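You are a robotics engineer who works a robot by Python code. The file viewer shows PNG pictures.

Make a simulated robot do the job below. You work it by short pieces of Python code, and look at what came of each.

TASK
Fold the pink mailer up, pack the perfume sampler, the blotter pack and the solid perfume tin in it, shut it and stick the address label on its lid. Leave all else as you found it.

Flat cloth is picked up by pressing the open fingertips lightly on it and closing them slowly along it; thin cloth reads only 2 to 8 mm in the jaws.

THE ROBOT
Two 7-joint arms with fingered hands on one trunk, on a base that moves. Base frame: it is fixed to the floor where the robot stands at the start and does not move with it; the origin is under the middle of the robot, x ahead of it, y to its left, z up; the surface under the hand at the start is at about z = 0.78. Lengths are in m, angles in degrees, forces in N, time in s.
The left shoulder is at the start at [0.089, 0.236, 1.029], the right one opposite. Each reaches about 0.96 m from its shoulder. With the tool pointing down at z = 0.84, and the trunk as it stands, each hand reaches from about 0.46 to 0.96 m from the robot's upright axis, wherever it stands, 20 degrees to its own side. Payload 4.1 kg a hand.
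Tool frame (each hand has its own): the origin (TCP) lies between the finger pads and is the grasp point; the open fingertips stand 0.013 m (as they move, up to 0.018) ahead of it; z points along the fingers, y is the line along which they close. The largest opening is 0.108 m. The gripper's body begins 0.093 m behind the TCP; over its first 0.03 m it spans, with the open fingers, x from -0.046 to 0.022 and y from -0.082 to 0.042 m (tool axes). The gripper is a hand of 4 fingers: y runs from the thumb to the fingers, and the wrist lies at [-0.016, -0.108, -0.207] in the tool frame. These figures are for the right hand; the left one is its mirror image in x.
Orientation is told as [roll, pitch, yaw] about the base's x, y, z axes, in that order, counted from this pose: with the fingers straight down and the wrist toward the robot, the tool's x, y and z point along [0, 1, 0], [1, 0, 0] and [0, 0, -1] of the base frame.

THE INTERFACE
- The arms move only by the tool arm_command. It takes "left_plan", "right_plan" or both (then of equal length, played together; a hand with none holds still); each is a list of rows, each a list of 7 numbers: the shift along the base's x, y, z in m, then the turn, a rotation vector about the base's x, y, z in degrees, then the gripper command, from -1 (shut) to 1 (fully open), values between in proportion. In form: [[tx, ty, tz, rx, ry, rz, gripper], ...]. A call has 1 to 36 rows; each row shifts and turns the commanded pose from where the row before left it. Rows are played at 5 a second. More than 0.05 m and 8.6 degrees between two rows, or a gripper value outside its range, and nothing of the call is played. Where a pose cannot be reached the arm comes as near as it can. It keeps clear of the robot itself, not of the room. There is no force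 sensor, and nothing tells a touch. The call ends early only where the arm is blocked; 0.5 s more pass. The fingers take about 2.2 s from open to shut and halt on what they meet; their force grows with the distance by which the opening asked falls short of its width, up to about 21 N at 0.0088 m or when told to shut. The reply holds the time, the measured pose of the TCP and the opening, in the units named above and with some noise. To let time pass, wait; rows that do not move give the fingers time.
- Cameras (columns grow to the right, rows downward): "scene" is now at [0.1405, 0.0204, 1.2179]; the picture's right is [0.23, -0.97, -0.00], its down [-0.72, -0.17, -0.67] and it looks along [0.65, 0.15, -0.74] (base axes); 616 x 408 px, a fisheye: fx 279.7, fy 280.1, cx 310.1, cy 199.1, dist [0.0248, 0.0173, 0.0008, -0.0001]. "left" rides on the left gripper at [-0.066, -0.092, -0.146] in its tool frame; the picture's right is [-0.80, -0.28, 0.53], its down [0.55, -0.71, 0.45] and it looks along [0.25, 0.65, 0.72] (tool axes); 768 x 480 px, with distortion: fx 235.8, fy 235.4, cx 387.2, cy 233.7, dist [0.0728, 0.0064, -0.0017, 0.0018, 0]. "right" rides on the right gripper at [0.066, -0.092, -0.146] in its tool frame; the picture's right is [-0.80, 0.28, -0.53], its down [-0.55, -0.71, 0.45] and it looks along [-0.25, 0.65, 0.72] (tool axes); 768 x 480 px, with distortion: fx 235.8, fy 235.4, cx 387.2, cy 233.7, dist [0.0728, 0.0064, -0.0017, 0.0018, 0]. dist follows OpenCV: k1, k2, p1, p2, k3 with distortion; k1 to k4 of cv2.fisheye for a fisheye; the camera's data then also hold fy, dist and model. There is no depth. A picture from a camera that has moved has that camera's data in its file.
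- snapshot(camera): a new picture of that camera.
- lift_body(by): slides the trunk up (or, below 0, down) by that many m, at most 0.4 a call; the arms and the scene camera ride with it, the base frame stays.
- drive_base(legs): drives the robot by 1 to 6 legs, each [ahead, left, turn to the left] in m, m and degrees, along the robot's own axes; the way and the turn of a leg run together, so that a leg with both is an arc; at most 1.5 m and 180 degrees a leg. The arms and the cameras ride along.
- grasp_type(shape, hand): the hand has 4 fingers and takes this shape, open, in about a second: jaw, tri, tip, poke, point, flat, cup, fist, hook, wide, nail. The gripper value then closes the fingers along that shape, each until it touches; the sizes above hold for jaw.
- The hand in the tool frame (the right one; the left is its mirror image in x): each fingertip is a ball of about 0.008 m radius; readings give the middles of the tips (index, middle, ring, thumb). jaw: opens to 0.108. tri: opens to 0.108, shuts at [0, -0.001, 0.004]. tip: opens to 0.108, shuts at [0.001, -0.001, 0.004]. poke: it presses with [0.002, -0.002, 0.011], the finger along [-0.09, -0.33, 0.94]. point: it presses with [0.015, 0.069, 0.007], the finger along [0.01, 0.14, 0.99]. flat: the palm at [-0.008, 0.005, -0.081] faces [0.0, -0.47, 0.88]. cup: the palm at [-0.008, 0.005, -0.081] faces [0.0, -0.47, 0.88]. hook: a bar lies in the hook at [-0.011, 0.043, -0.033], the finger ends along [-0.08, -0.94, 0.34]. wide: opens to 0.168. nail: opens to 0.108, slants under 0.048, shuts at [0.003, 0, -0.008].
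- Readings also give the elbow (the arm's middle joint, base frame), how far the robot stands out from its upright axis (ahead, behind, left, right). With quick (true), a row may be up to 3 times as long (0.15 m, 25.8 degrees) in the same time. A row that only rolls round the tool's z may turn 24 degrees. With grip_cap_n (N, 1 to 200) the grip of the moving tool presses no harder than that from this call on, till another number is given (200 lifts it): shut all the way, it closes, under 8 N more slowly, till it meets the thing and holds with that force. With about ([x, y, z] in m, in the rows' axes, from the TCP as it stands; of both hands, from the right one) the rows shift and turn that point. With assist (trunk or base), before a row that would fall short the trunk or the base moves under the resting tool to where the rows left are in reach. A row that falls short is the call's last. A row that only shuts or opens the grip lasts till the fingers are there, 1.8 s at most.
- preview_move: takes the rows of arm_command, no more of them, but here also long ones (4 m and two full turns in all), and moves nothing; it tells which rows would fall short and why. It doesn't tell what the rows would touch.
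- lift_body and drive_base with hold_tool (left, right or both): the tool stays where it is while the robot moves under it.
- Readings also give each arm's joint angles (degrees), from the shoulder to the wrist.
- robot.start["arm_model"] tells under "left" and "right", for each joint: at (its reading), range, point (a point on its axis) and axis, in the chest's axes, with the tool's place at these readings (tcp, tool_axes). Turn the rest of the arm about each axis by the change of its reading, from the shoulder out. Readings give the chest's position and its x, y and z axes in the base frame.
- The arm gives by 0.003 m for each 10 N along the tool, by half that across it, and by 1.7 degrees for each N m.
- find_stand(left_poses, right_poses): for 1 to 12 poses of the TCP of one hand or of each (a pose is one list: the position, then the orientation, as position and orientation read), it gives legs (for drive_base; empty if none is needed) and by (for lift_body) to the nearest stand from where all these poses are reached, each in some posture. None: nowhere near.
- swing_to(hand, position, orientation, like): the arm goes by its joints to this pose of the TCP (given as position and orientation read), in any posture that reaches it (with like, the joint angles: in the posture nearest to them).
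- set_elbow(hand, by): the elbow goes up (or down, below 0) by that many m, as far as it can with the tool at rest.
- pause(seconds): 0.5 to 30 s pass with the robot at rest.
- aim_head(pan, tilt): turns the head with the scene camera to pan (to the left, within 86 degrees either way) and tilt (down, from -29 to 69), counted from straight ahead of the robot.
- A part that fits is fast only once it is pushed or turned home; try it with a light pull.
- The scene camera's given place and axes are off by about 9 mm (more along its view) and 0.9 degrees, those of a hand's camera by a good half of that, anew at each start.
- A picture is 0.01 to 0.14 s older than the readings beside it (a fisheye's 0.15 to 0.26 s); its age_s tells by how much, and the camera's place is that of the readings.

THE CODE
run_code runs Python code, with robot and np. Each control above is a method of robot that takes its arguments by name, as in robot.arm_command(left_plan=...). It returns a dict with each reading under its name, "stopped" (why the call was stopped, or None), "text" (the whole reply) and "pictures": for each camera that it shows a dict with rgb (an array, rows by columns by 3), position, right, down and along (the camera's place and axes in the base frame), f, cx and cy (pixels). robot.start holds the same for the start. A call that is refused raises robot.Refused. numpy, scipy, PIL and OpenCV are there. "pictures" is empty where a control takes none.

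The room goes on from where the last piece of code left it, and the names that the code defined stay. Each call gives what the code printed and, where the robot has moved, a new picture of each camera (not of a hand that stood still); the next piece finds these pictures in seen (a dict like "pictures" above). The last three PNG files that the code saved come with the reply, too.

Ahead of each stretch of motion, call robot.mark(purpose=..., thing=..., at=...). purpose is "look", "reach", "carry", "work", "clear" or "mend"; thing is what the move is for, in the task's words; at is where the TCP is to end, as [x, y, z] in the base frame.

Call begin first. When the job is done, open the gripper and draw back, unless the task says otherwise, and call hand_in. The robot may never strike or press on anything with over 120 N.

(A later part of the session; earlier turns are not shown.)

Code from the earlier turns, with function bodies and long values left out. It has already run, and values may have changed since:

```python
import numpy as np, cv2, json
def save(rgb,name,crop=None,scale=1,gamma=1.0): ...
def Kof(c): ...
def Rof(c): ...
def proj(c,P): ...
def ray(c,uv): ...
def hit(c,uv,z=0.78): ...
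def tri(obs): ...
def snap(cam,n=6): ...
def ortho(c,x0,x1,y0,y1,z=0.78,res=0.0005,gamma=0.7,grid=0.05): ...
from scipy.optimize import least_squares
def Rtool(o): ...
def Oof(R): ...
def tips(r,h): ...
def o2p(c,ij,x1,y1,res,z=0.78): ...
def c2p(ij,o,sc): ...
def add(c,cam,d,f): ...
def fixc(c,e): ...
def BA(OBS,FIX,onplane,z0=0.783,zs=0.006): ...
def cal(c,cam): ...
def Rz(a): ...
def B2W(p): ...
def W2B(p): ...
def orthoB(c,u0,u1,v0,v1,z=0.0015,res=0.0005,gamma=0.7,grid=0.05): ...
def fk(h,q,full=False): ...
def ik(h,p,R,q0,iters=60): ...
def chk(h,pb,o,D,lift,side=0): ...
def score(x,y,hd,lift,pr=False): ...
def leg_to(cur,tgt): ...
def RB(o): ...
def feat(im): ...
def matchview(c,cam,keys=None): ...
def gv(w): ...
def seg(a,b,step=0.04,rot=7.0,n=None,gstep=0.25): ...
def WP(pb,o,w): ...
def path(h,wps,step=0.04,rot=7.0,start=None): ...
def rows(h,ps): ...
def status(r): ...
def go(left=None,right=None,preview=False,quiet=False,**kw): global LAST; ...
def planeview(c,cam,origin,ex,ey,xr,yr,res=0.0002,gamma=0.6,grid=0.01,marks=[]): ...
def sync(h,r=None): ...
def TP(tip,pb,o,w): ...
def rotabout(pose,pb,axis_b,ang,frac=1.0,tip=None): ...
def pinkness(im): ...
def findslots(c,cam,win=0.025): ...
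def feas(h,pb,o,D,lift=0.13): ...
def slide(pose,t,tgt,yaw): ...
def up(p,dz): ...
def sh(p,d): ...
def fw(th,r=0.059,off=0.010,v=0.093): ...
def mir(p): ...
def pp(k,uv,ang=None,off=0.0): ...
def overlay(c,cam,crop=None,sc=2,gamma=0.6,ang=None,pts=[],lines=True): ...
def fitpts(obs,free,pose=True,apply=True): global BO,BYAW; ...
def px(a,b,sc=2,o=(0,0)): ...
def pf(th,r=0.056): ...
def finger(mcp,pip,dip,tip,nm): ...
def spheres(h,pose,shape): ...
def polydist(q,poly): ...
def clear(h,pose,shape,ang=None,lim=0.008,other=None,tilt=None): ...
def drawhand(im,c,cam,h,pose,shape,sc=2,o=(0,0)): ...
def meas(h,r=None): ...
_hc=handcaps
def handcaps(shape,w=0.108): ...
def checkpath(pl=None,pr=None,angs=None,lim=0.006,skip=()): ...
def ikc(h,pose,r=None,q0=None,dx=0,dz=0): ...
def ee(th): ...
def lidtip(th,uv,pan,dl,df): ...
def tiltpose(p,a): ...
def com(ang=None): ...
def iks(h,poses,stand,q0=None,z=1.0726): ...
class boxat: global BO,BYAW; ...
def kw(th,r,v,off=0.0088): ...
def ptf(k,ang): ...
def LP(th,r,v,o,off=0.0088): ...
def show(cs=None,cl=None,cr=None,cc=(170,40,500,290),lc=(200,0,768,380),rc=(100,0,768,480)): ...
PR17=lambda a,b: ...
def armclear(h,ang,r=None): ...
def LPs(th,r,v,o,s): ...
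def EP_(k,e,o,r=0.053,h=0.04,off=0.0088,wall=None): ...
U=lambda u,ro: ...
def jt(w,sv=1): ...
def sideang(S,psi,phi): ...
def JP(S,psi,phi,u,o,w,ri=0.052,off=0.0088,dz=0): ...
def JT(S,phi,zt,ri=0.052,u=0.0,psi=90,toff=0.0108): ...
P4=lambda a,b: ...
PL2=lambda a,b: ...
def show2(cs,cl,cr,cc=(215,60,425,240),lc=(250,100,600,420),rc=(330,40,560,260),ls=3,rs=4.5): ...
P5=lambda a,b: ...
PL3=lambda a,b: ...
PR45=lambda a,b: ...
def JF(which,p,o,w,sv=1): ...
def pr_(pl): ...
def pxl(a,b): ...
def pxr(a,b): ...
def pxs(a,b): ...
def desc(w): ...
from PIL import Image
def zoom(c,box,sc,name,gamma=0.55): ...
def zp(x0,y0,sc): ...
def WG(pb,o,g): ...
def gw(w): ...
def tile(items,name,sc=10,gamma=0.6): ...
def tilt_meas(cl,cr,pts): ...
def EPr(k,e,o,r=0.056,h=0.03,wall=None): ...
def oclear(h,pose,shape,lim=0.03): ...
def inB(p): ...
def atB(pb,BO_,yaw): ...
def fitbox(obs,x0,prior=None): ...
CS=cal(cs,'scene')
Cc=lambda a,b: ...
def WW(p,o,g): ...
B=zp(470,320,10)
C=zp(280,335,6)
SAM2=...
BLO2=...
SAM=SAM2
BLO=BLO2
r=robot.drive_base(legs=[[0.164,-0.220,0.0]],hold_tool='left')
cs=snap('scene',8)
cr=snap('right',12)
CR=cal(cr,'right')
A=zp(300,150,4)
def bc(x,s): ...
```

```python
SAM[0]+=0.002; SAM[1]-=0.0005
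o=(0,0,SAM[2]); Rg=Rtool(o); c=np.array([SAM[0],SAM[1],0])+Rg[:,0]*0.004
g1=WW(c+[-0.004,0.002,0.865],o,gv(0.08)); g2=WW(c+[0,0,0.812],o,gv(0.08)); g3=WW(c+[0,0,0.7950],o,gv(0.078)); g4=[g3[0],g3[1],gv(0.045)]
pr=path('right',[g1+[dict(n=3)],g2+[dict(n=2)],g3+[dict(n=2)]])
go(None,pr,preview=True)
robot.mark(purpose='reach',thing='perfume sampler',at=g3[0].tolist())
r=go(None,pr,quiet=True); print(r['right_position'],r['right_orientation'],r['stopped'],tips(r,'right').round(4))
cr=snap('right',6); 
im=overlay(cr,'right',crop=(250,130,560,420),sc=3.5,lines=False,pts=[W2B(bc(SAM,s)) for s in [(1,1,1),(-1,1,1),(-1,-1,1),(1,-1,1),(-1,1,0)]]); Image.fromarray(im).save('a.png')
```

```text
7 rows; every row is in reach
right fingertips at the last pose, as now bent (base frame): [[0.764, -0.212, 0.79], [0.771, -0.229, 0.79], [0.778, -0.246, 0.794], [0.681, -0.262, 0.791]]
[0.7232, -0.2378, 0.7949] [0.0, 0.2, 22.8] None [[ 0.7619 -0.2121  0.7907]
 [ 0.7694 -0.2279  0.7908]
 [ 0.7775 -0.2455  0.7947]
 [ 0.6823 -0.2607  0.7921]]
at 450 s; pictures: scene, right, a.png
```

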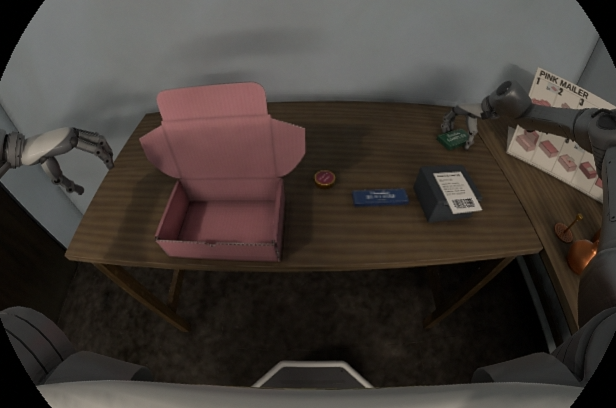

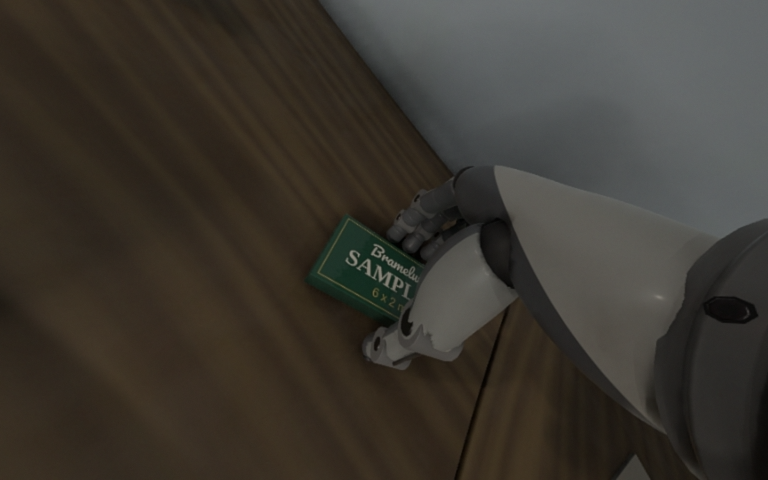

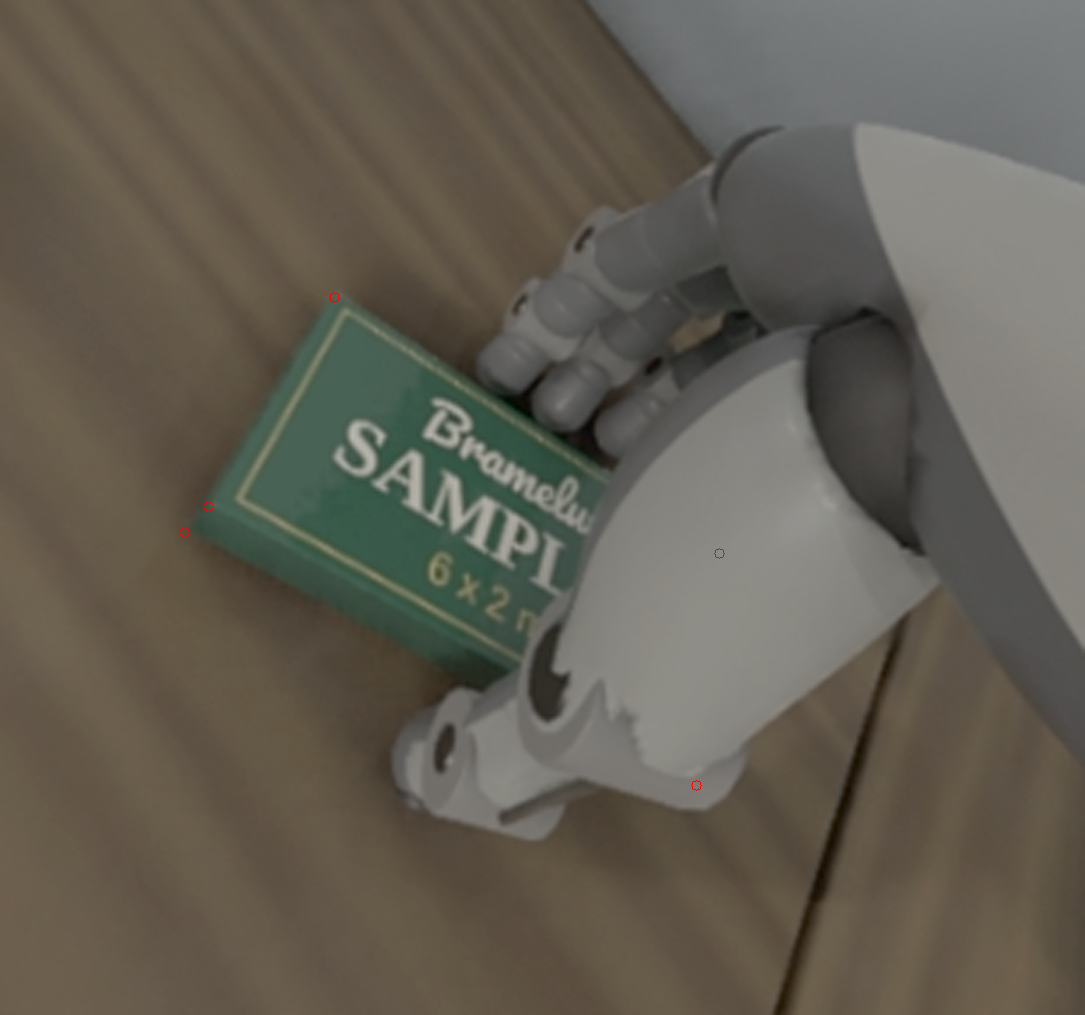

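```python
G=gv(0.045)
robot.mark(purpose='reach',thing='perfume sampler',at=g3[0].tolist())
r=go(None,[g4],quiet=True,grip_cap_n=14); print(r['right_grip_width'],r['right_fingertips'],r['time'])
cr0=snap('right',4)
c1=WW(c+[0,0,0.83],o,G); c2=WW((0.68,-0.19,0.90),(0,0,30),G); c3=WW((0.50,0.04,0.915),(0,0,62),G); c4=WW((0.405,0.22,0.90),(0,0,85),G)
hov=WP((0.0,0.056,0.105),(0,0,90),0.045)
pr=path('right',[c1+[dict(n=2)],c2,c3,c4,hov],step=0.045,rot=7.5)
checkpath(None,pr,lim=0.02); print([oclear('right',p,'jaw') for p in pr])
if 0.05<r['right_grip_width']<0.065:
    go(None,pr,preview=True)
    robot.mark(purpose='carry',thing='perfume sampler',at=hov[0].tolist())
    r=go(None,pr)
    cs=snap('scene',6); cr=snap('right',6); cl=snap('left',6)
    show(cs,cl,cr,cc=(120,70,450,320),lc=(300,0,668,330),rc=(150,0,668,480))
```

```text
0.0515 [[0.0086, 0.0318, 0.0031], [-0.0101, 0.0325, 0.0043], [-0.0289, 0.0334, -0.0007], [-0.0034, -0.036, 0.0035]] 451.1
[{}, {}, {}, {}, {}, {}, {}, {}, {}, {}, {}, {}, {}, {}, {}, {}, {}, {}, {}, {}, {}, {}, {}]
23 rows; every row is in reach
right fingertips at the last pose, as now bent (base frame): [[0.408, 0.486, 0.88], [0.426, 0.487, 0.88], [0.444, 0.487, 0.884], [0.418, 0.418, 0.881]]
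left B [-0.0105  0.2474  0.1794] o [ -0.3 -14.7 -49.4] err mm [-0.1  0.8 -2.9] deg 0.1 w 0.0689 
    idx [0.0109 0.21   0.1863] th [-0.0335  0.2815  0.166 ] tool [-0.0081, 0.0427, 0.0041] [0.0047, -0.0429, 0.0026] q [ 128  124 -138  110  -40   48  115]
right B [-0.0002  0.0553  0.1043] o [-0.1  0.2 90.1] err mm [-0.2 -0.7 -0.7] deg 0.2 w 0.0507 
    idx [-0.0098  0.0877  0.1006] th [0.0032 0.0193 0.1009] tool [0.0095, 0.0324, 0.0036] [-0.0034, -0.036, 0.0035] q [ 116   18 -112   89  -32   20  144]
at 457 s; pictures: scene, right, a.png, b.png, c.png
```

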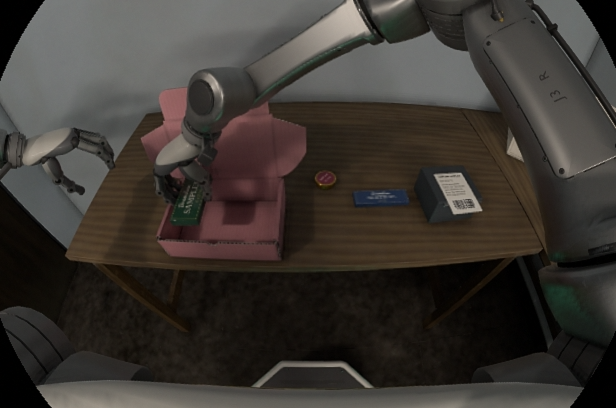

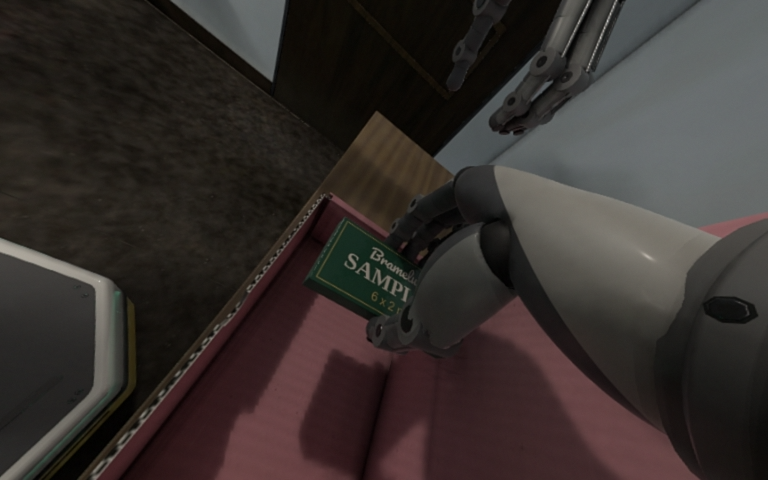

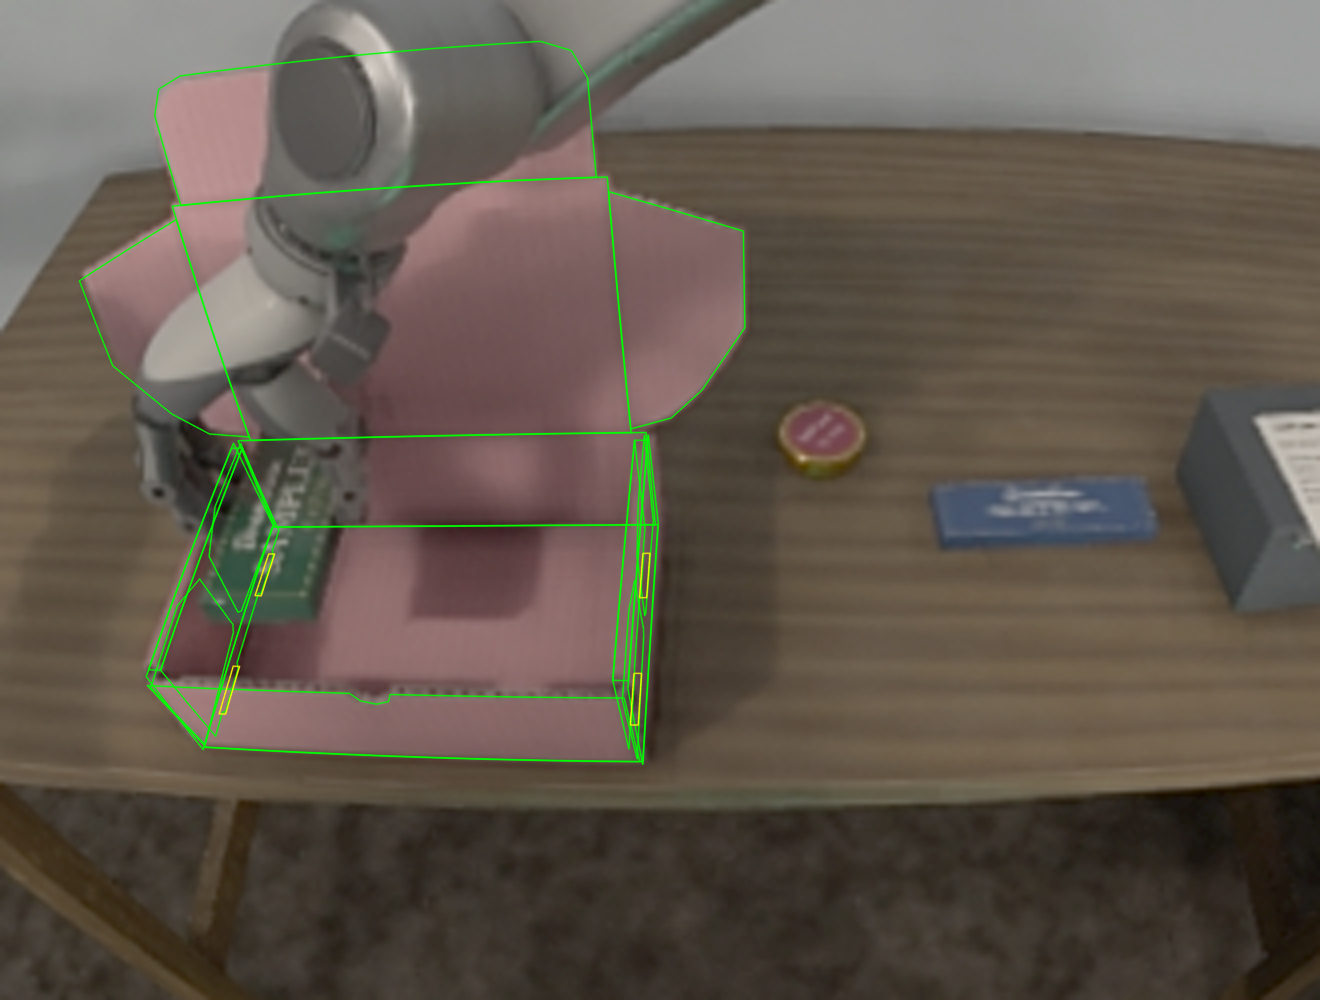

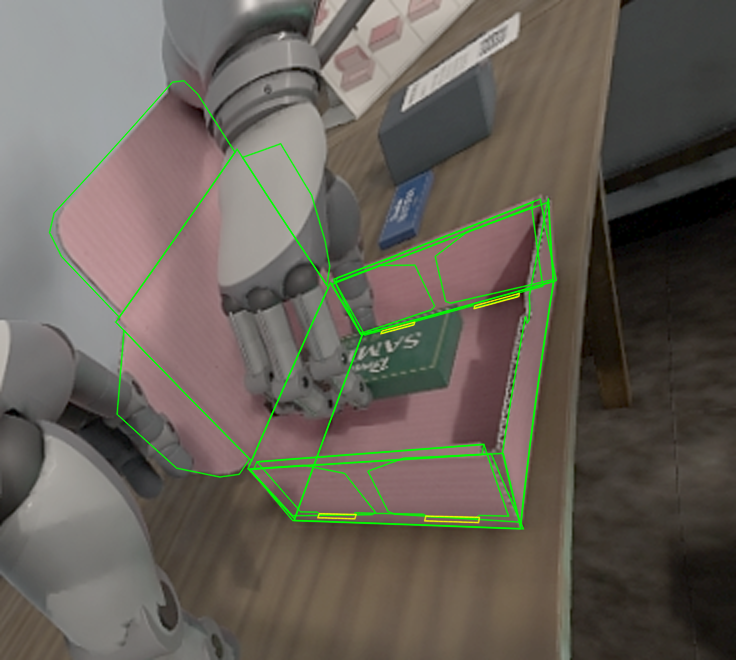

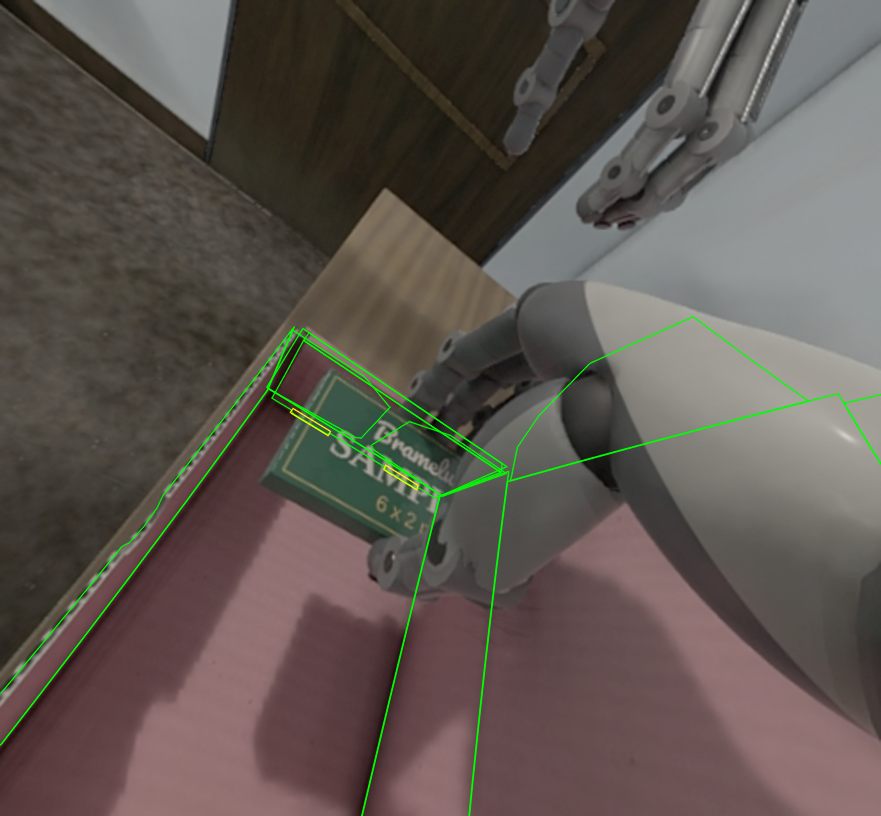

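```python
def drawhand(c,cam,h,pose,shape,crop,sc,name,gamma=0.55):
    im=overlay(c,cam,crop=crop,sc=sc,gamma=gamma,lines=False); cc=cal(c,cam); w=(pose[2]+1)/2*0.108
    for nm,a,b,rr in handcaps(shape,w):
        P=np.array([a,b],float)/1000
        if h=='left': P[:,0]*=-1
        Pw=pose[0]+P@pose[1].T; uv=(proj(cc,Pw)-crop[:2]+.5)*sc-.5
        cv2.line(im,tuple(uv[0].astype(int)),tuple(uv[1].astype(int)),(255,255,0),1,cv2.LINE_AA); cv2.circle(im,tuple(uv[1].astype(int)),3,(255,0,0),1)
    Image.fromarray(im).save(name)
pm=meas('right'); pm[2]=gv(0.052)
drawhand(cs,'scene','right',pm,'jaw',(140,120,230,230),10,'a.png')
drawhand(cl,'left','right',pm,'jaw',(395,100,505,220),9,'b.png')
drawhand(cr,'right','right',pm,'jaw',(350,150,530,370),5,'c.png')
```

```text
at 457 s; pictures: a.png, b.png, c.png
```

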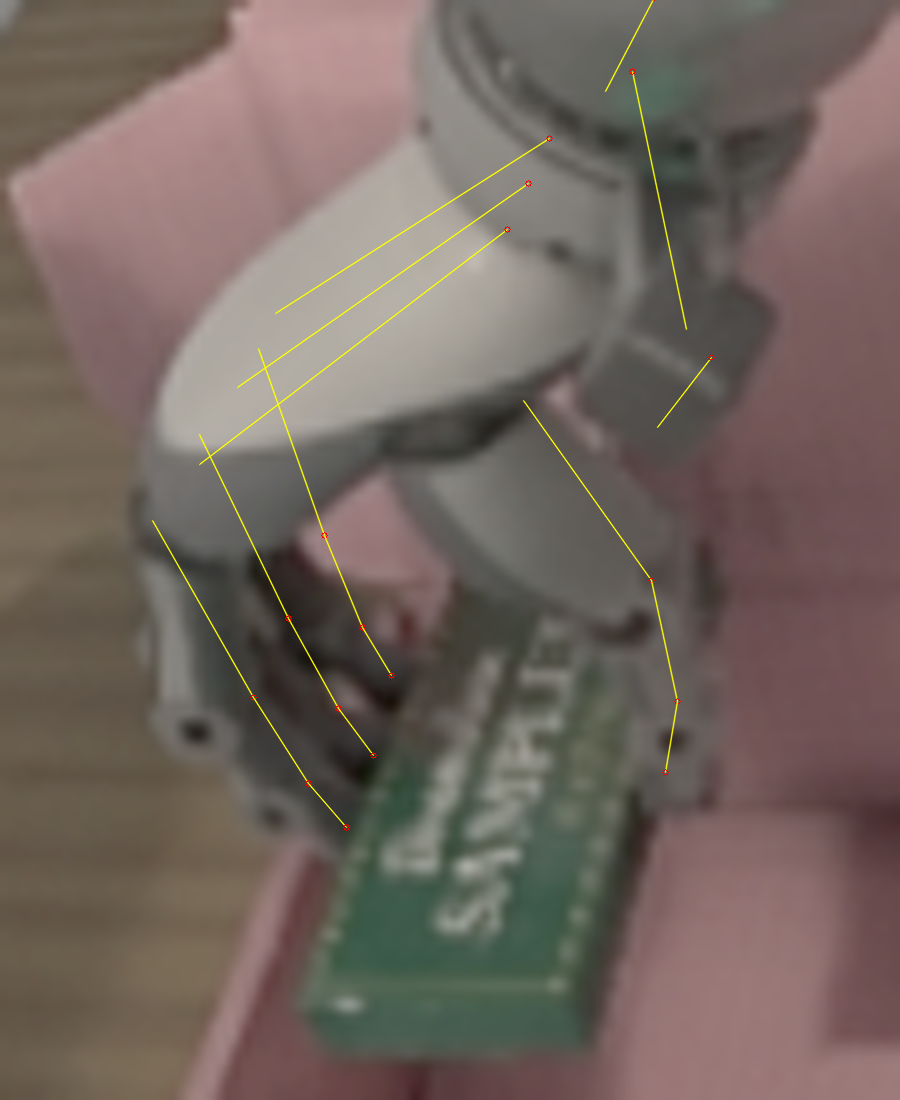

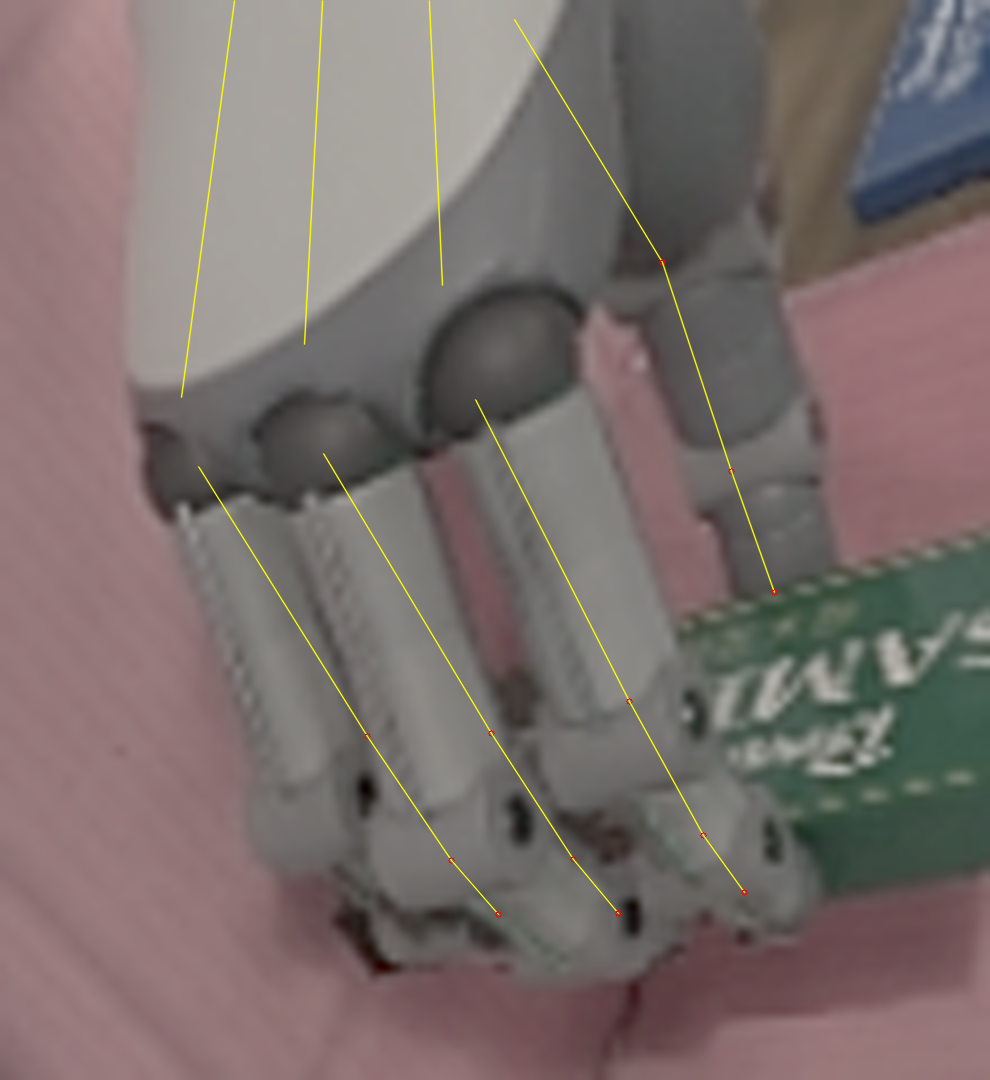

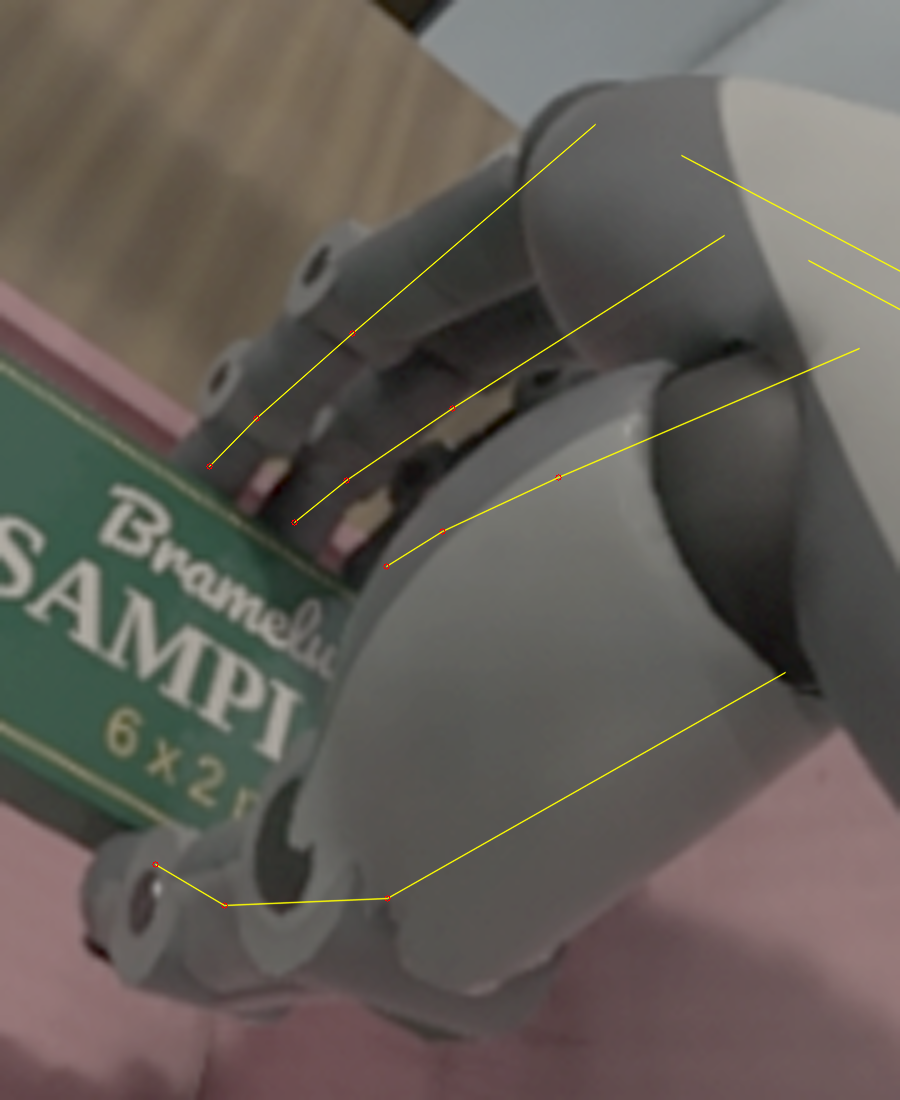

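```python
CS=cal(cs,'scene'); CL=cal(cl,'left'); CR=cal(cr,'right')
A=zp(140,120,10); B=zp(395,100,9); C=zp(350,150,5)
pm=meas('right')
def tt(obs):
    P,e=tri(obs); print(np.round(pm[1].T@(P-pm[0])*1000,1),np.round(e,4))
tt([(CS,A(196,732)),(CL,B(695,712)),(CR,C(318,266))])
tt([(CS,A(273,817)),(CL,B(772,840)),(CR,C(218,377))])
tt([(CS,A(672,740)),(CR,C(143,896))])
tt([(CS,A(632,626)),(CR,C(280,858))])
def onx(c,px_,x):
    v=pm[1].T@ray(c,np.array([px_]))[0]; o=pm[1].T@(c['position']-pm[0]); t=(x/1000-o[0])/v[0]; print(np.round((o+v*t)*1000,1))
onx(CL,B(518,818),0); onx(CL,B(632,915),-1); onx(CL,B(366,790),-21)
```

```text
[ 20.6  44.2 -37.5] [0.001  0.001  0.0011]
[ 19.   39.6 -10.3] [0.0011 0.0008 0.0009]
[  8.4 -45.5 -19.9] [0.001 0.001]
[ 12.7 -49.3 -54.5] [0.0012 0.0012]
[  0.   55.4 -35.6]
[-1.  44.  -4.9]
[-21.   51.4 -42.8]
at 457 s; pictures: none, as the robot has not moved
```

```python
_hc0=_hc
def _hc(shape,w=0.108):
    C=_hc0(shape,w)
    if shape=='jaw':
        W=w*1000; y=W/2+7.5; d=y-32
        C=[c for c in C if c[0][0] not in 'imrt' ]
        C+=finger((12,37,-84),(11,44+d*.6,-37.5),(10,y+7-d*.1,-10),(9,y,4),'i')+finger((-10,36,-84),(-10,55+d*.47,-36),(-10,y+12-d*.2,-6),(-10,y,4),'m')+finger((-31,31,-86),(-29,51+d*.47,-43),(-28,y+10-d*.2,-13),(-28,y,0),'r')
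        C+=[('t0',(-2,-36,-95),(-1,-38.5-W*.2,-54),15),('t1',(-1,-38.5-W*.2,-54),(-1-W*.03,-25-W*.37,-20),11.5),('t2',(-1-W*.03,-25-W*.37,-20),(1-W*.075,-y,2.5),9)]
    return C
s1=WP((0.001,0.037,0.075),(0,0,90),0.045); s2=WP((0.001,0.035,0.028),(0,0,90),0.045); s3=WP((0.001,0.035,0.0175),(0,0,90),0.045)
s4=WP((0.001,0.035,0.0175),(0,0,90),0.066); s5=WP((0.0,0.033,0.098),(0,0,90),0.066)
print(clear('right',s4,'jaw',None,0.012))
ob=(0,0,BLO[2]); cb=np.array([BLO[0],BLO[1],0])+Rtool(ob)[:,0]*0.004
t1=WW((0.405,0.25,0.895),(0,0,58),gv(0.064)); t2=WW((0.45,0.12,0.885),(0,0,22),gv(0.062)); t3=WW(cb+[0,0,0.84],ob,gv(0.06))
pa=path('right',[s1+[dict(n=2)],s2+[dict(n=2)],s3+[dict(n=2)]])
pb=path('right',[s5+[dict(n=3)],t1,t2,t3],step=0.045,rot=7.5,start=s4)
checkpath(None,pa+pb,lim=0.01,skip=[a+':'+b for a in('base','TABLE') for b in ('i3','m3','r3','t2','m2','i2')]); print([oclear('right',p,'jaw') for p in pb])
go(None,pa+[s4]+pb,preview=True)
robot.mark(purpose='carry',thing='perfume sampler',at=s3[0].tolist())
r=go(None,pa+[s4])
robot.mark(purpose='reach',thing='blotter pack',at=t3[0].tolist())
r=go(None,pb)
cs=snap('scene',6); cr=snap('right',6); cl=snap('left',6)
show(cs,cl,None,cc=(120,70,450,320),lc=(300,0,668,330))
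Image.fromarray(overlay(cr,'right',crop=(250,130,560,420),sc=3.5,lines=False,pts=[W2B(bc(BLO,s)) for s in [(1,1,1),(-1,1,1),(-1,-1,1),(1,-1,1),(-1,1,0)]])).save('c.png')
```

```text
{'base:i3': 4, 'base:t2': 4, 'base:m3': 4, 'TABLE:i3': 6, 'TABLE:t2': 6, 'TABLE:m3': 6, 'base:r3': 8, 'iL:m1': 8, 'iL:m2': 9, 'TABLE:r3': 10, 'iL:r1': 12}
6 L {} R {'sL:m1': 10, 'iL:m1': 10}
[{}, {}, {}, {}, {}, {}, {}, {}, {}, {}, {}, {}, {}, {}, {}, {}]
23 rows; every row is in reach
right fingertips at the last pose, as now bent (base frame): [[0.523, 0.067, 0.835], [0.524, 0.049, 0.835], [0.525, 0.03, 0.839], [0.456, 0.053, 0.836]]
left B [-0.0105  0.2474  0.1793] o [ -0.3 -14.7 -49.4] err mm [-0.1  0.8 -3. ] deg 0.1 w 0.0689 
    idx [0.0109 0.21   0.1862] th [-0.0335  0.2815  0.1659] tool [-0.0081, 0.0427, 0.0041] [0.0047, -0.0429, 0.0026] q [ 128  124 -138  110  -40   48  115]
right B [0.0023 0.0347 0.0166] o [-0.1  0.2 90.1] err mm [ 1.3 -0.3 -0.9] deg 0.2 w 0.0686 
    idx [-0.0068  0.0744  0.0128] th [ 0.0069 -0.008   0.0143] tool [0.009, 0.0398, 0.0036] [-0.0046, -0.0427, 0.0025] q [ 109   16 -117   90  -35   13  141]
left B [-0.0105  0.2473  0.1793] o [ -0.3 -14.7 -49.4] err mm [-0.1  0.7 -3. ] deg 0.1 w 0.0689 
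    idx [0.0109 0.2099 0.1862] th [-0.0335  0.2814  0.1659] tool [-0.0081, 0.0427, 0.0041] [0.0047, -0.0429, 0.0026] q [ 128  124 -138  110  -40   49  115]
right B [ 0.0804 -0.3425  0.0576] o [-0.   0.4  2.2] err mm [ 0.9 -2.1 -2.4] deg 0.5 w 0.0607 
    idx [ 0.1181 -0.3332  0.0533] th [ 0.0428 -0.348   0.0547] tool [0.0078, 0.038, 0.004] [-0.0041, -0.0378, 0.0032] q [ 116   58 -137  137   31  -51  126]
at 463 s; pictures: scene, right, a.png, b.png, c.png
```

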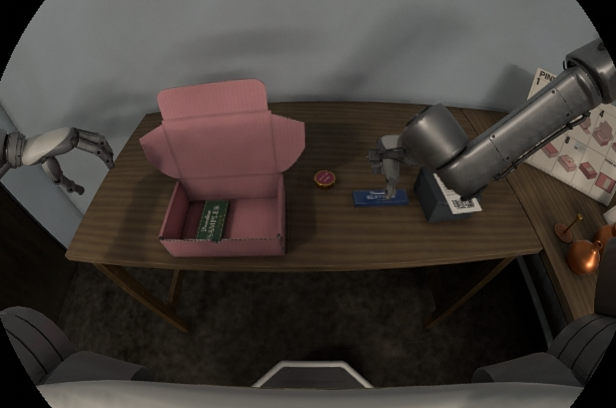

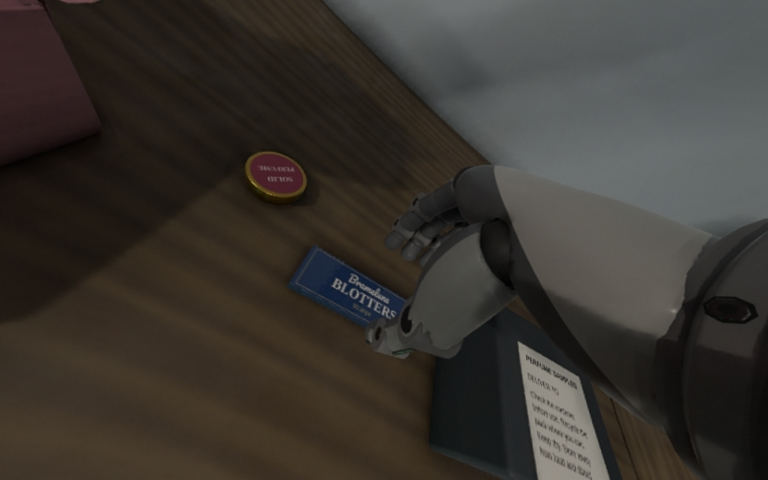

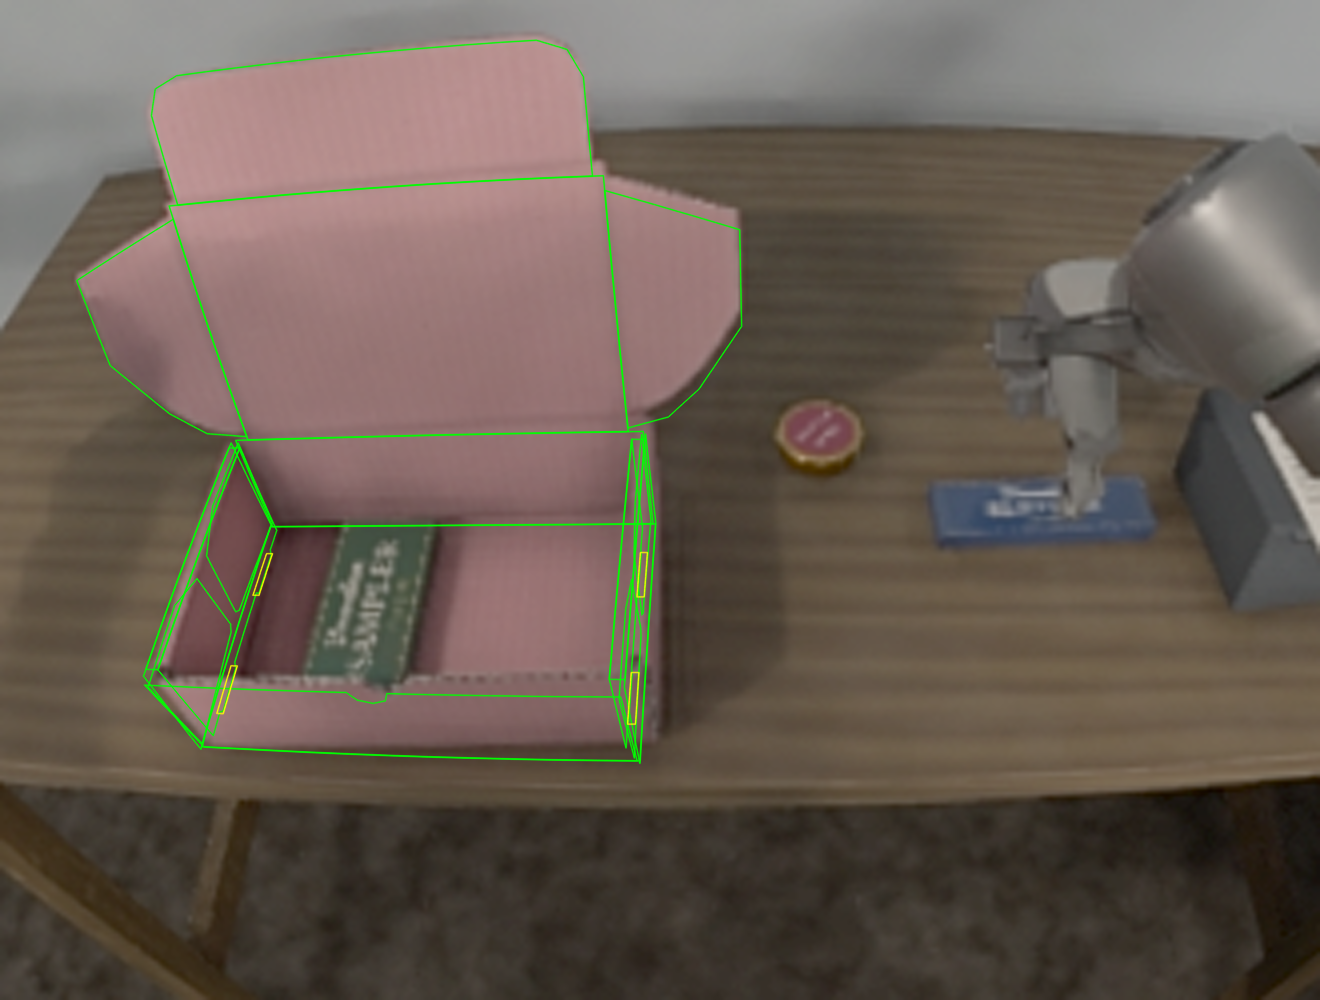

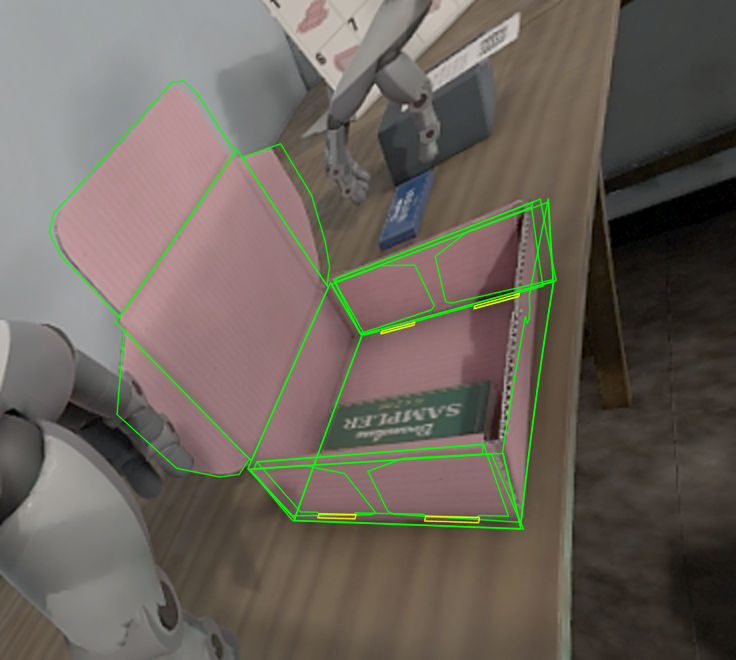

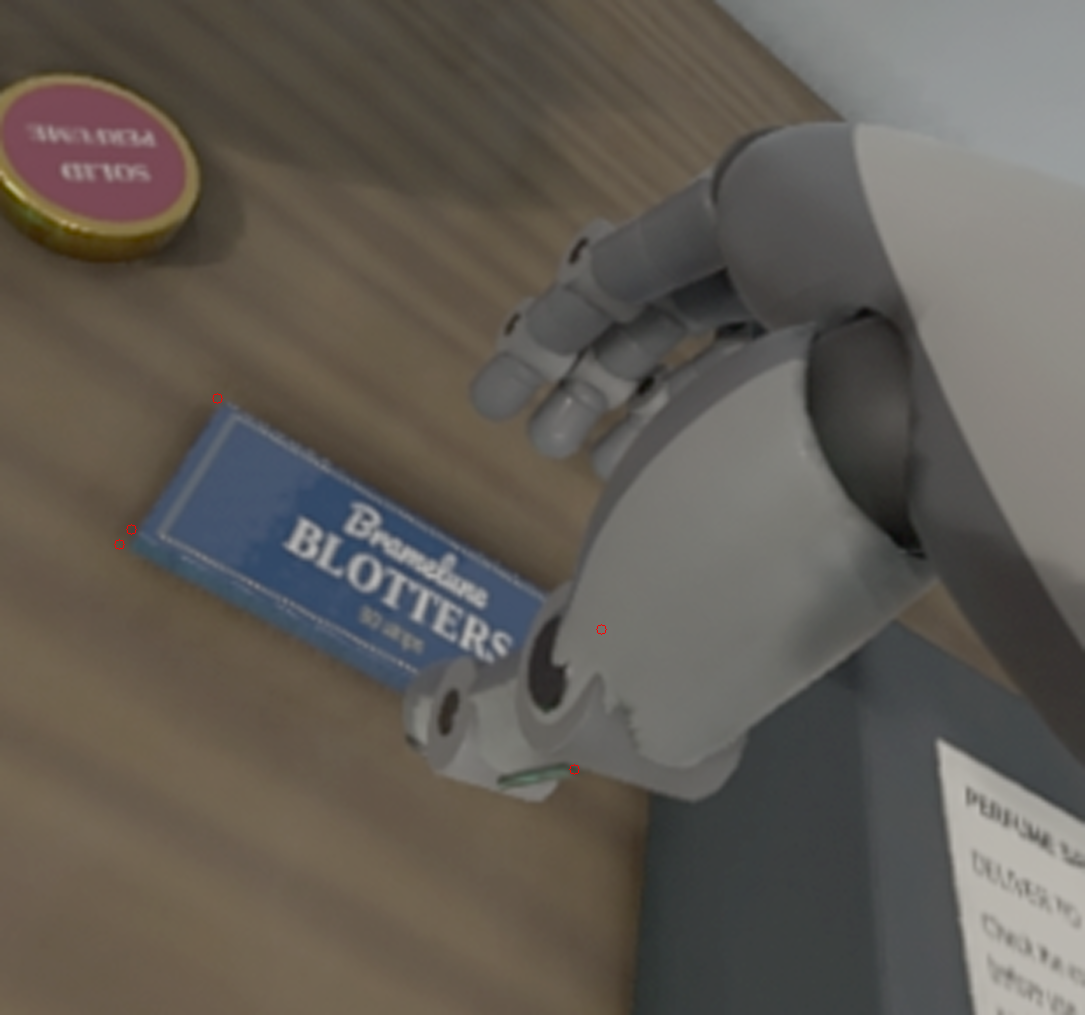

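```python
cs=snap('scene',12); cl=snap('left',12); cr=snap('right',8)
zoom(cs,(130,70,330,270),5.5,'a.png',gamma=0.6)
zoom(cl,(320,25,600,280),4.2,'b.png',gamma=0.5)
zoom(cr,(0,0,330,220),3.6,'c.png',gamma=0.45)
```

```text
at 463 s; pictures: a.png, b.png, c.png
```

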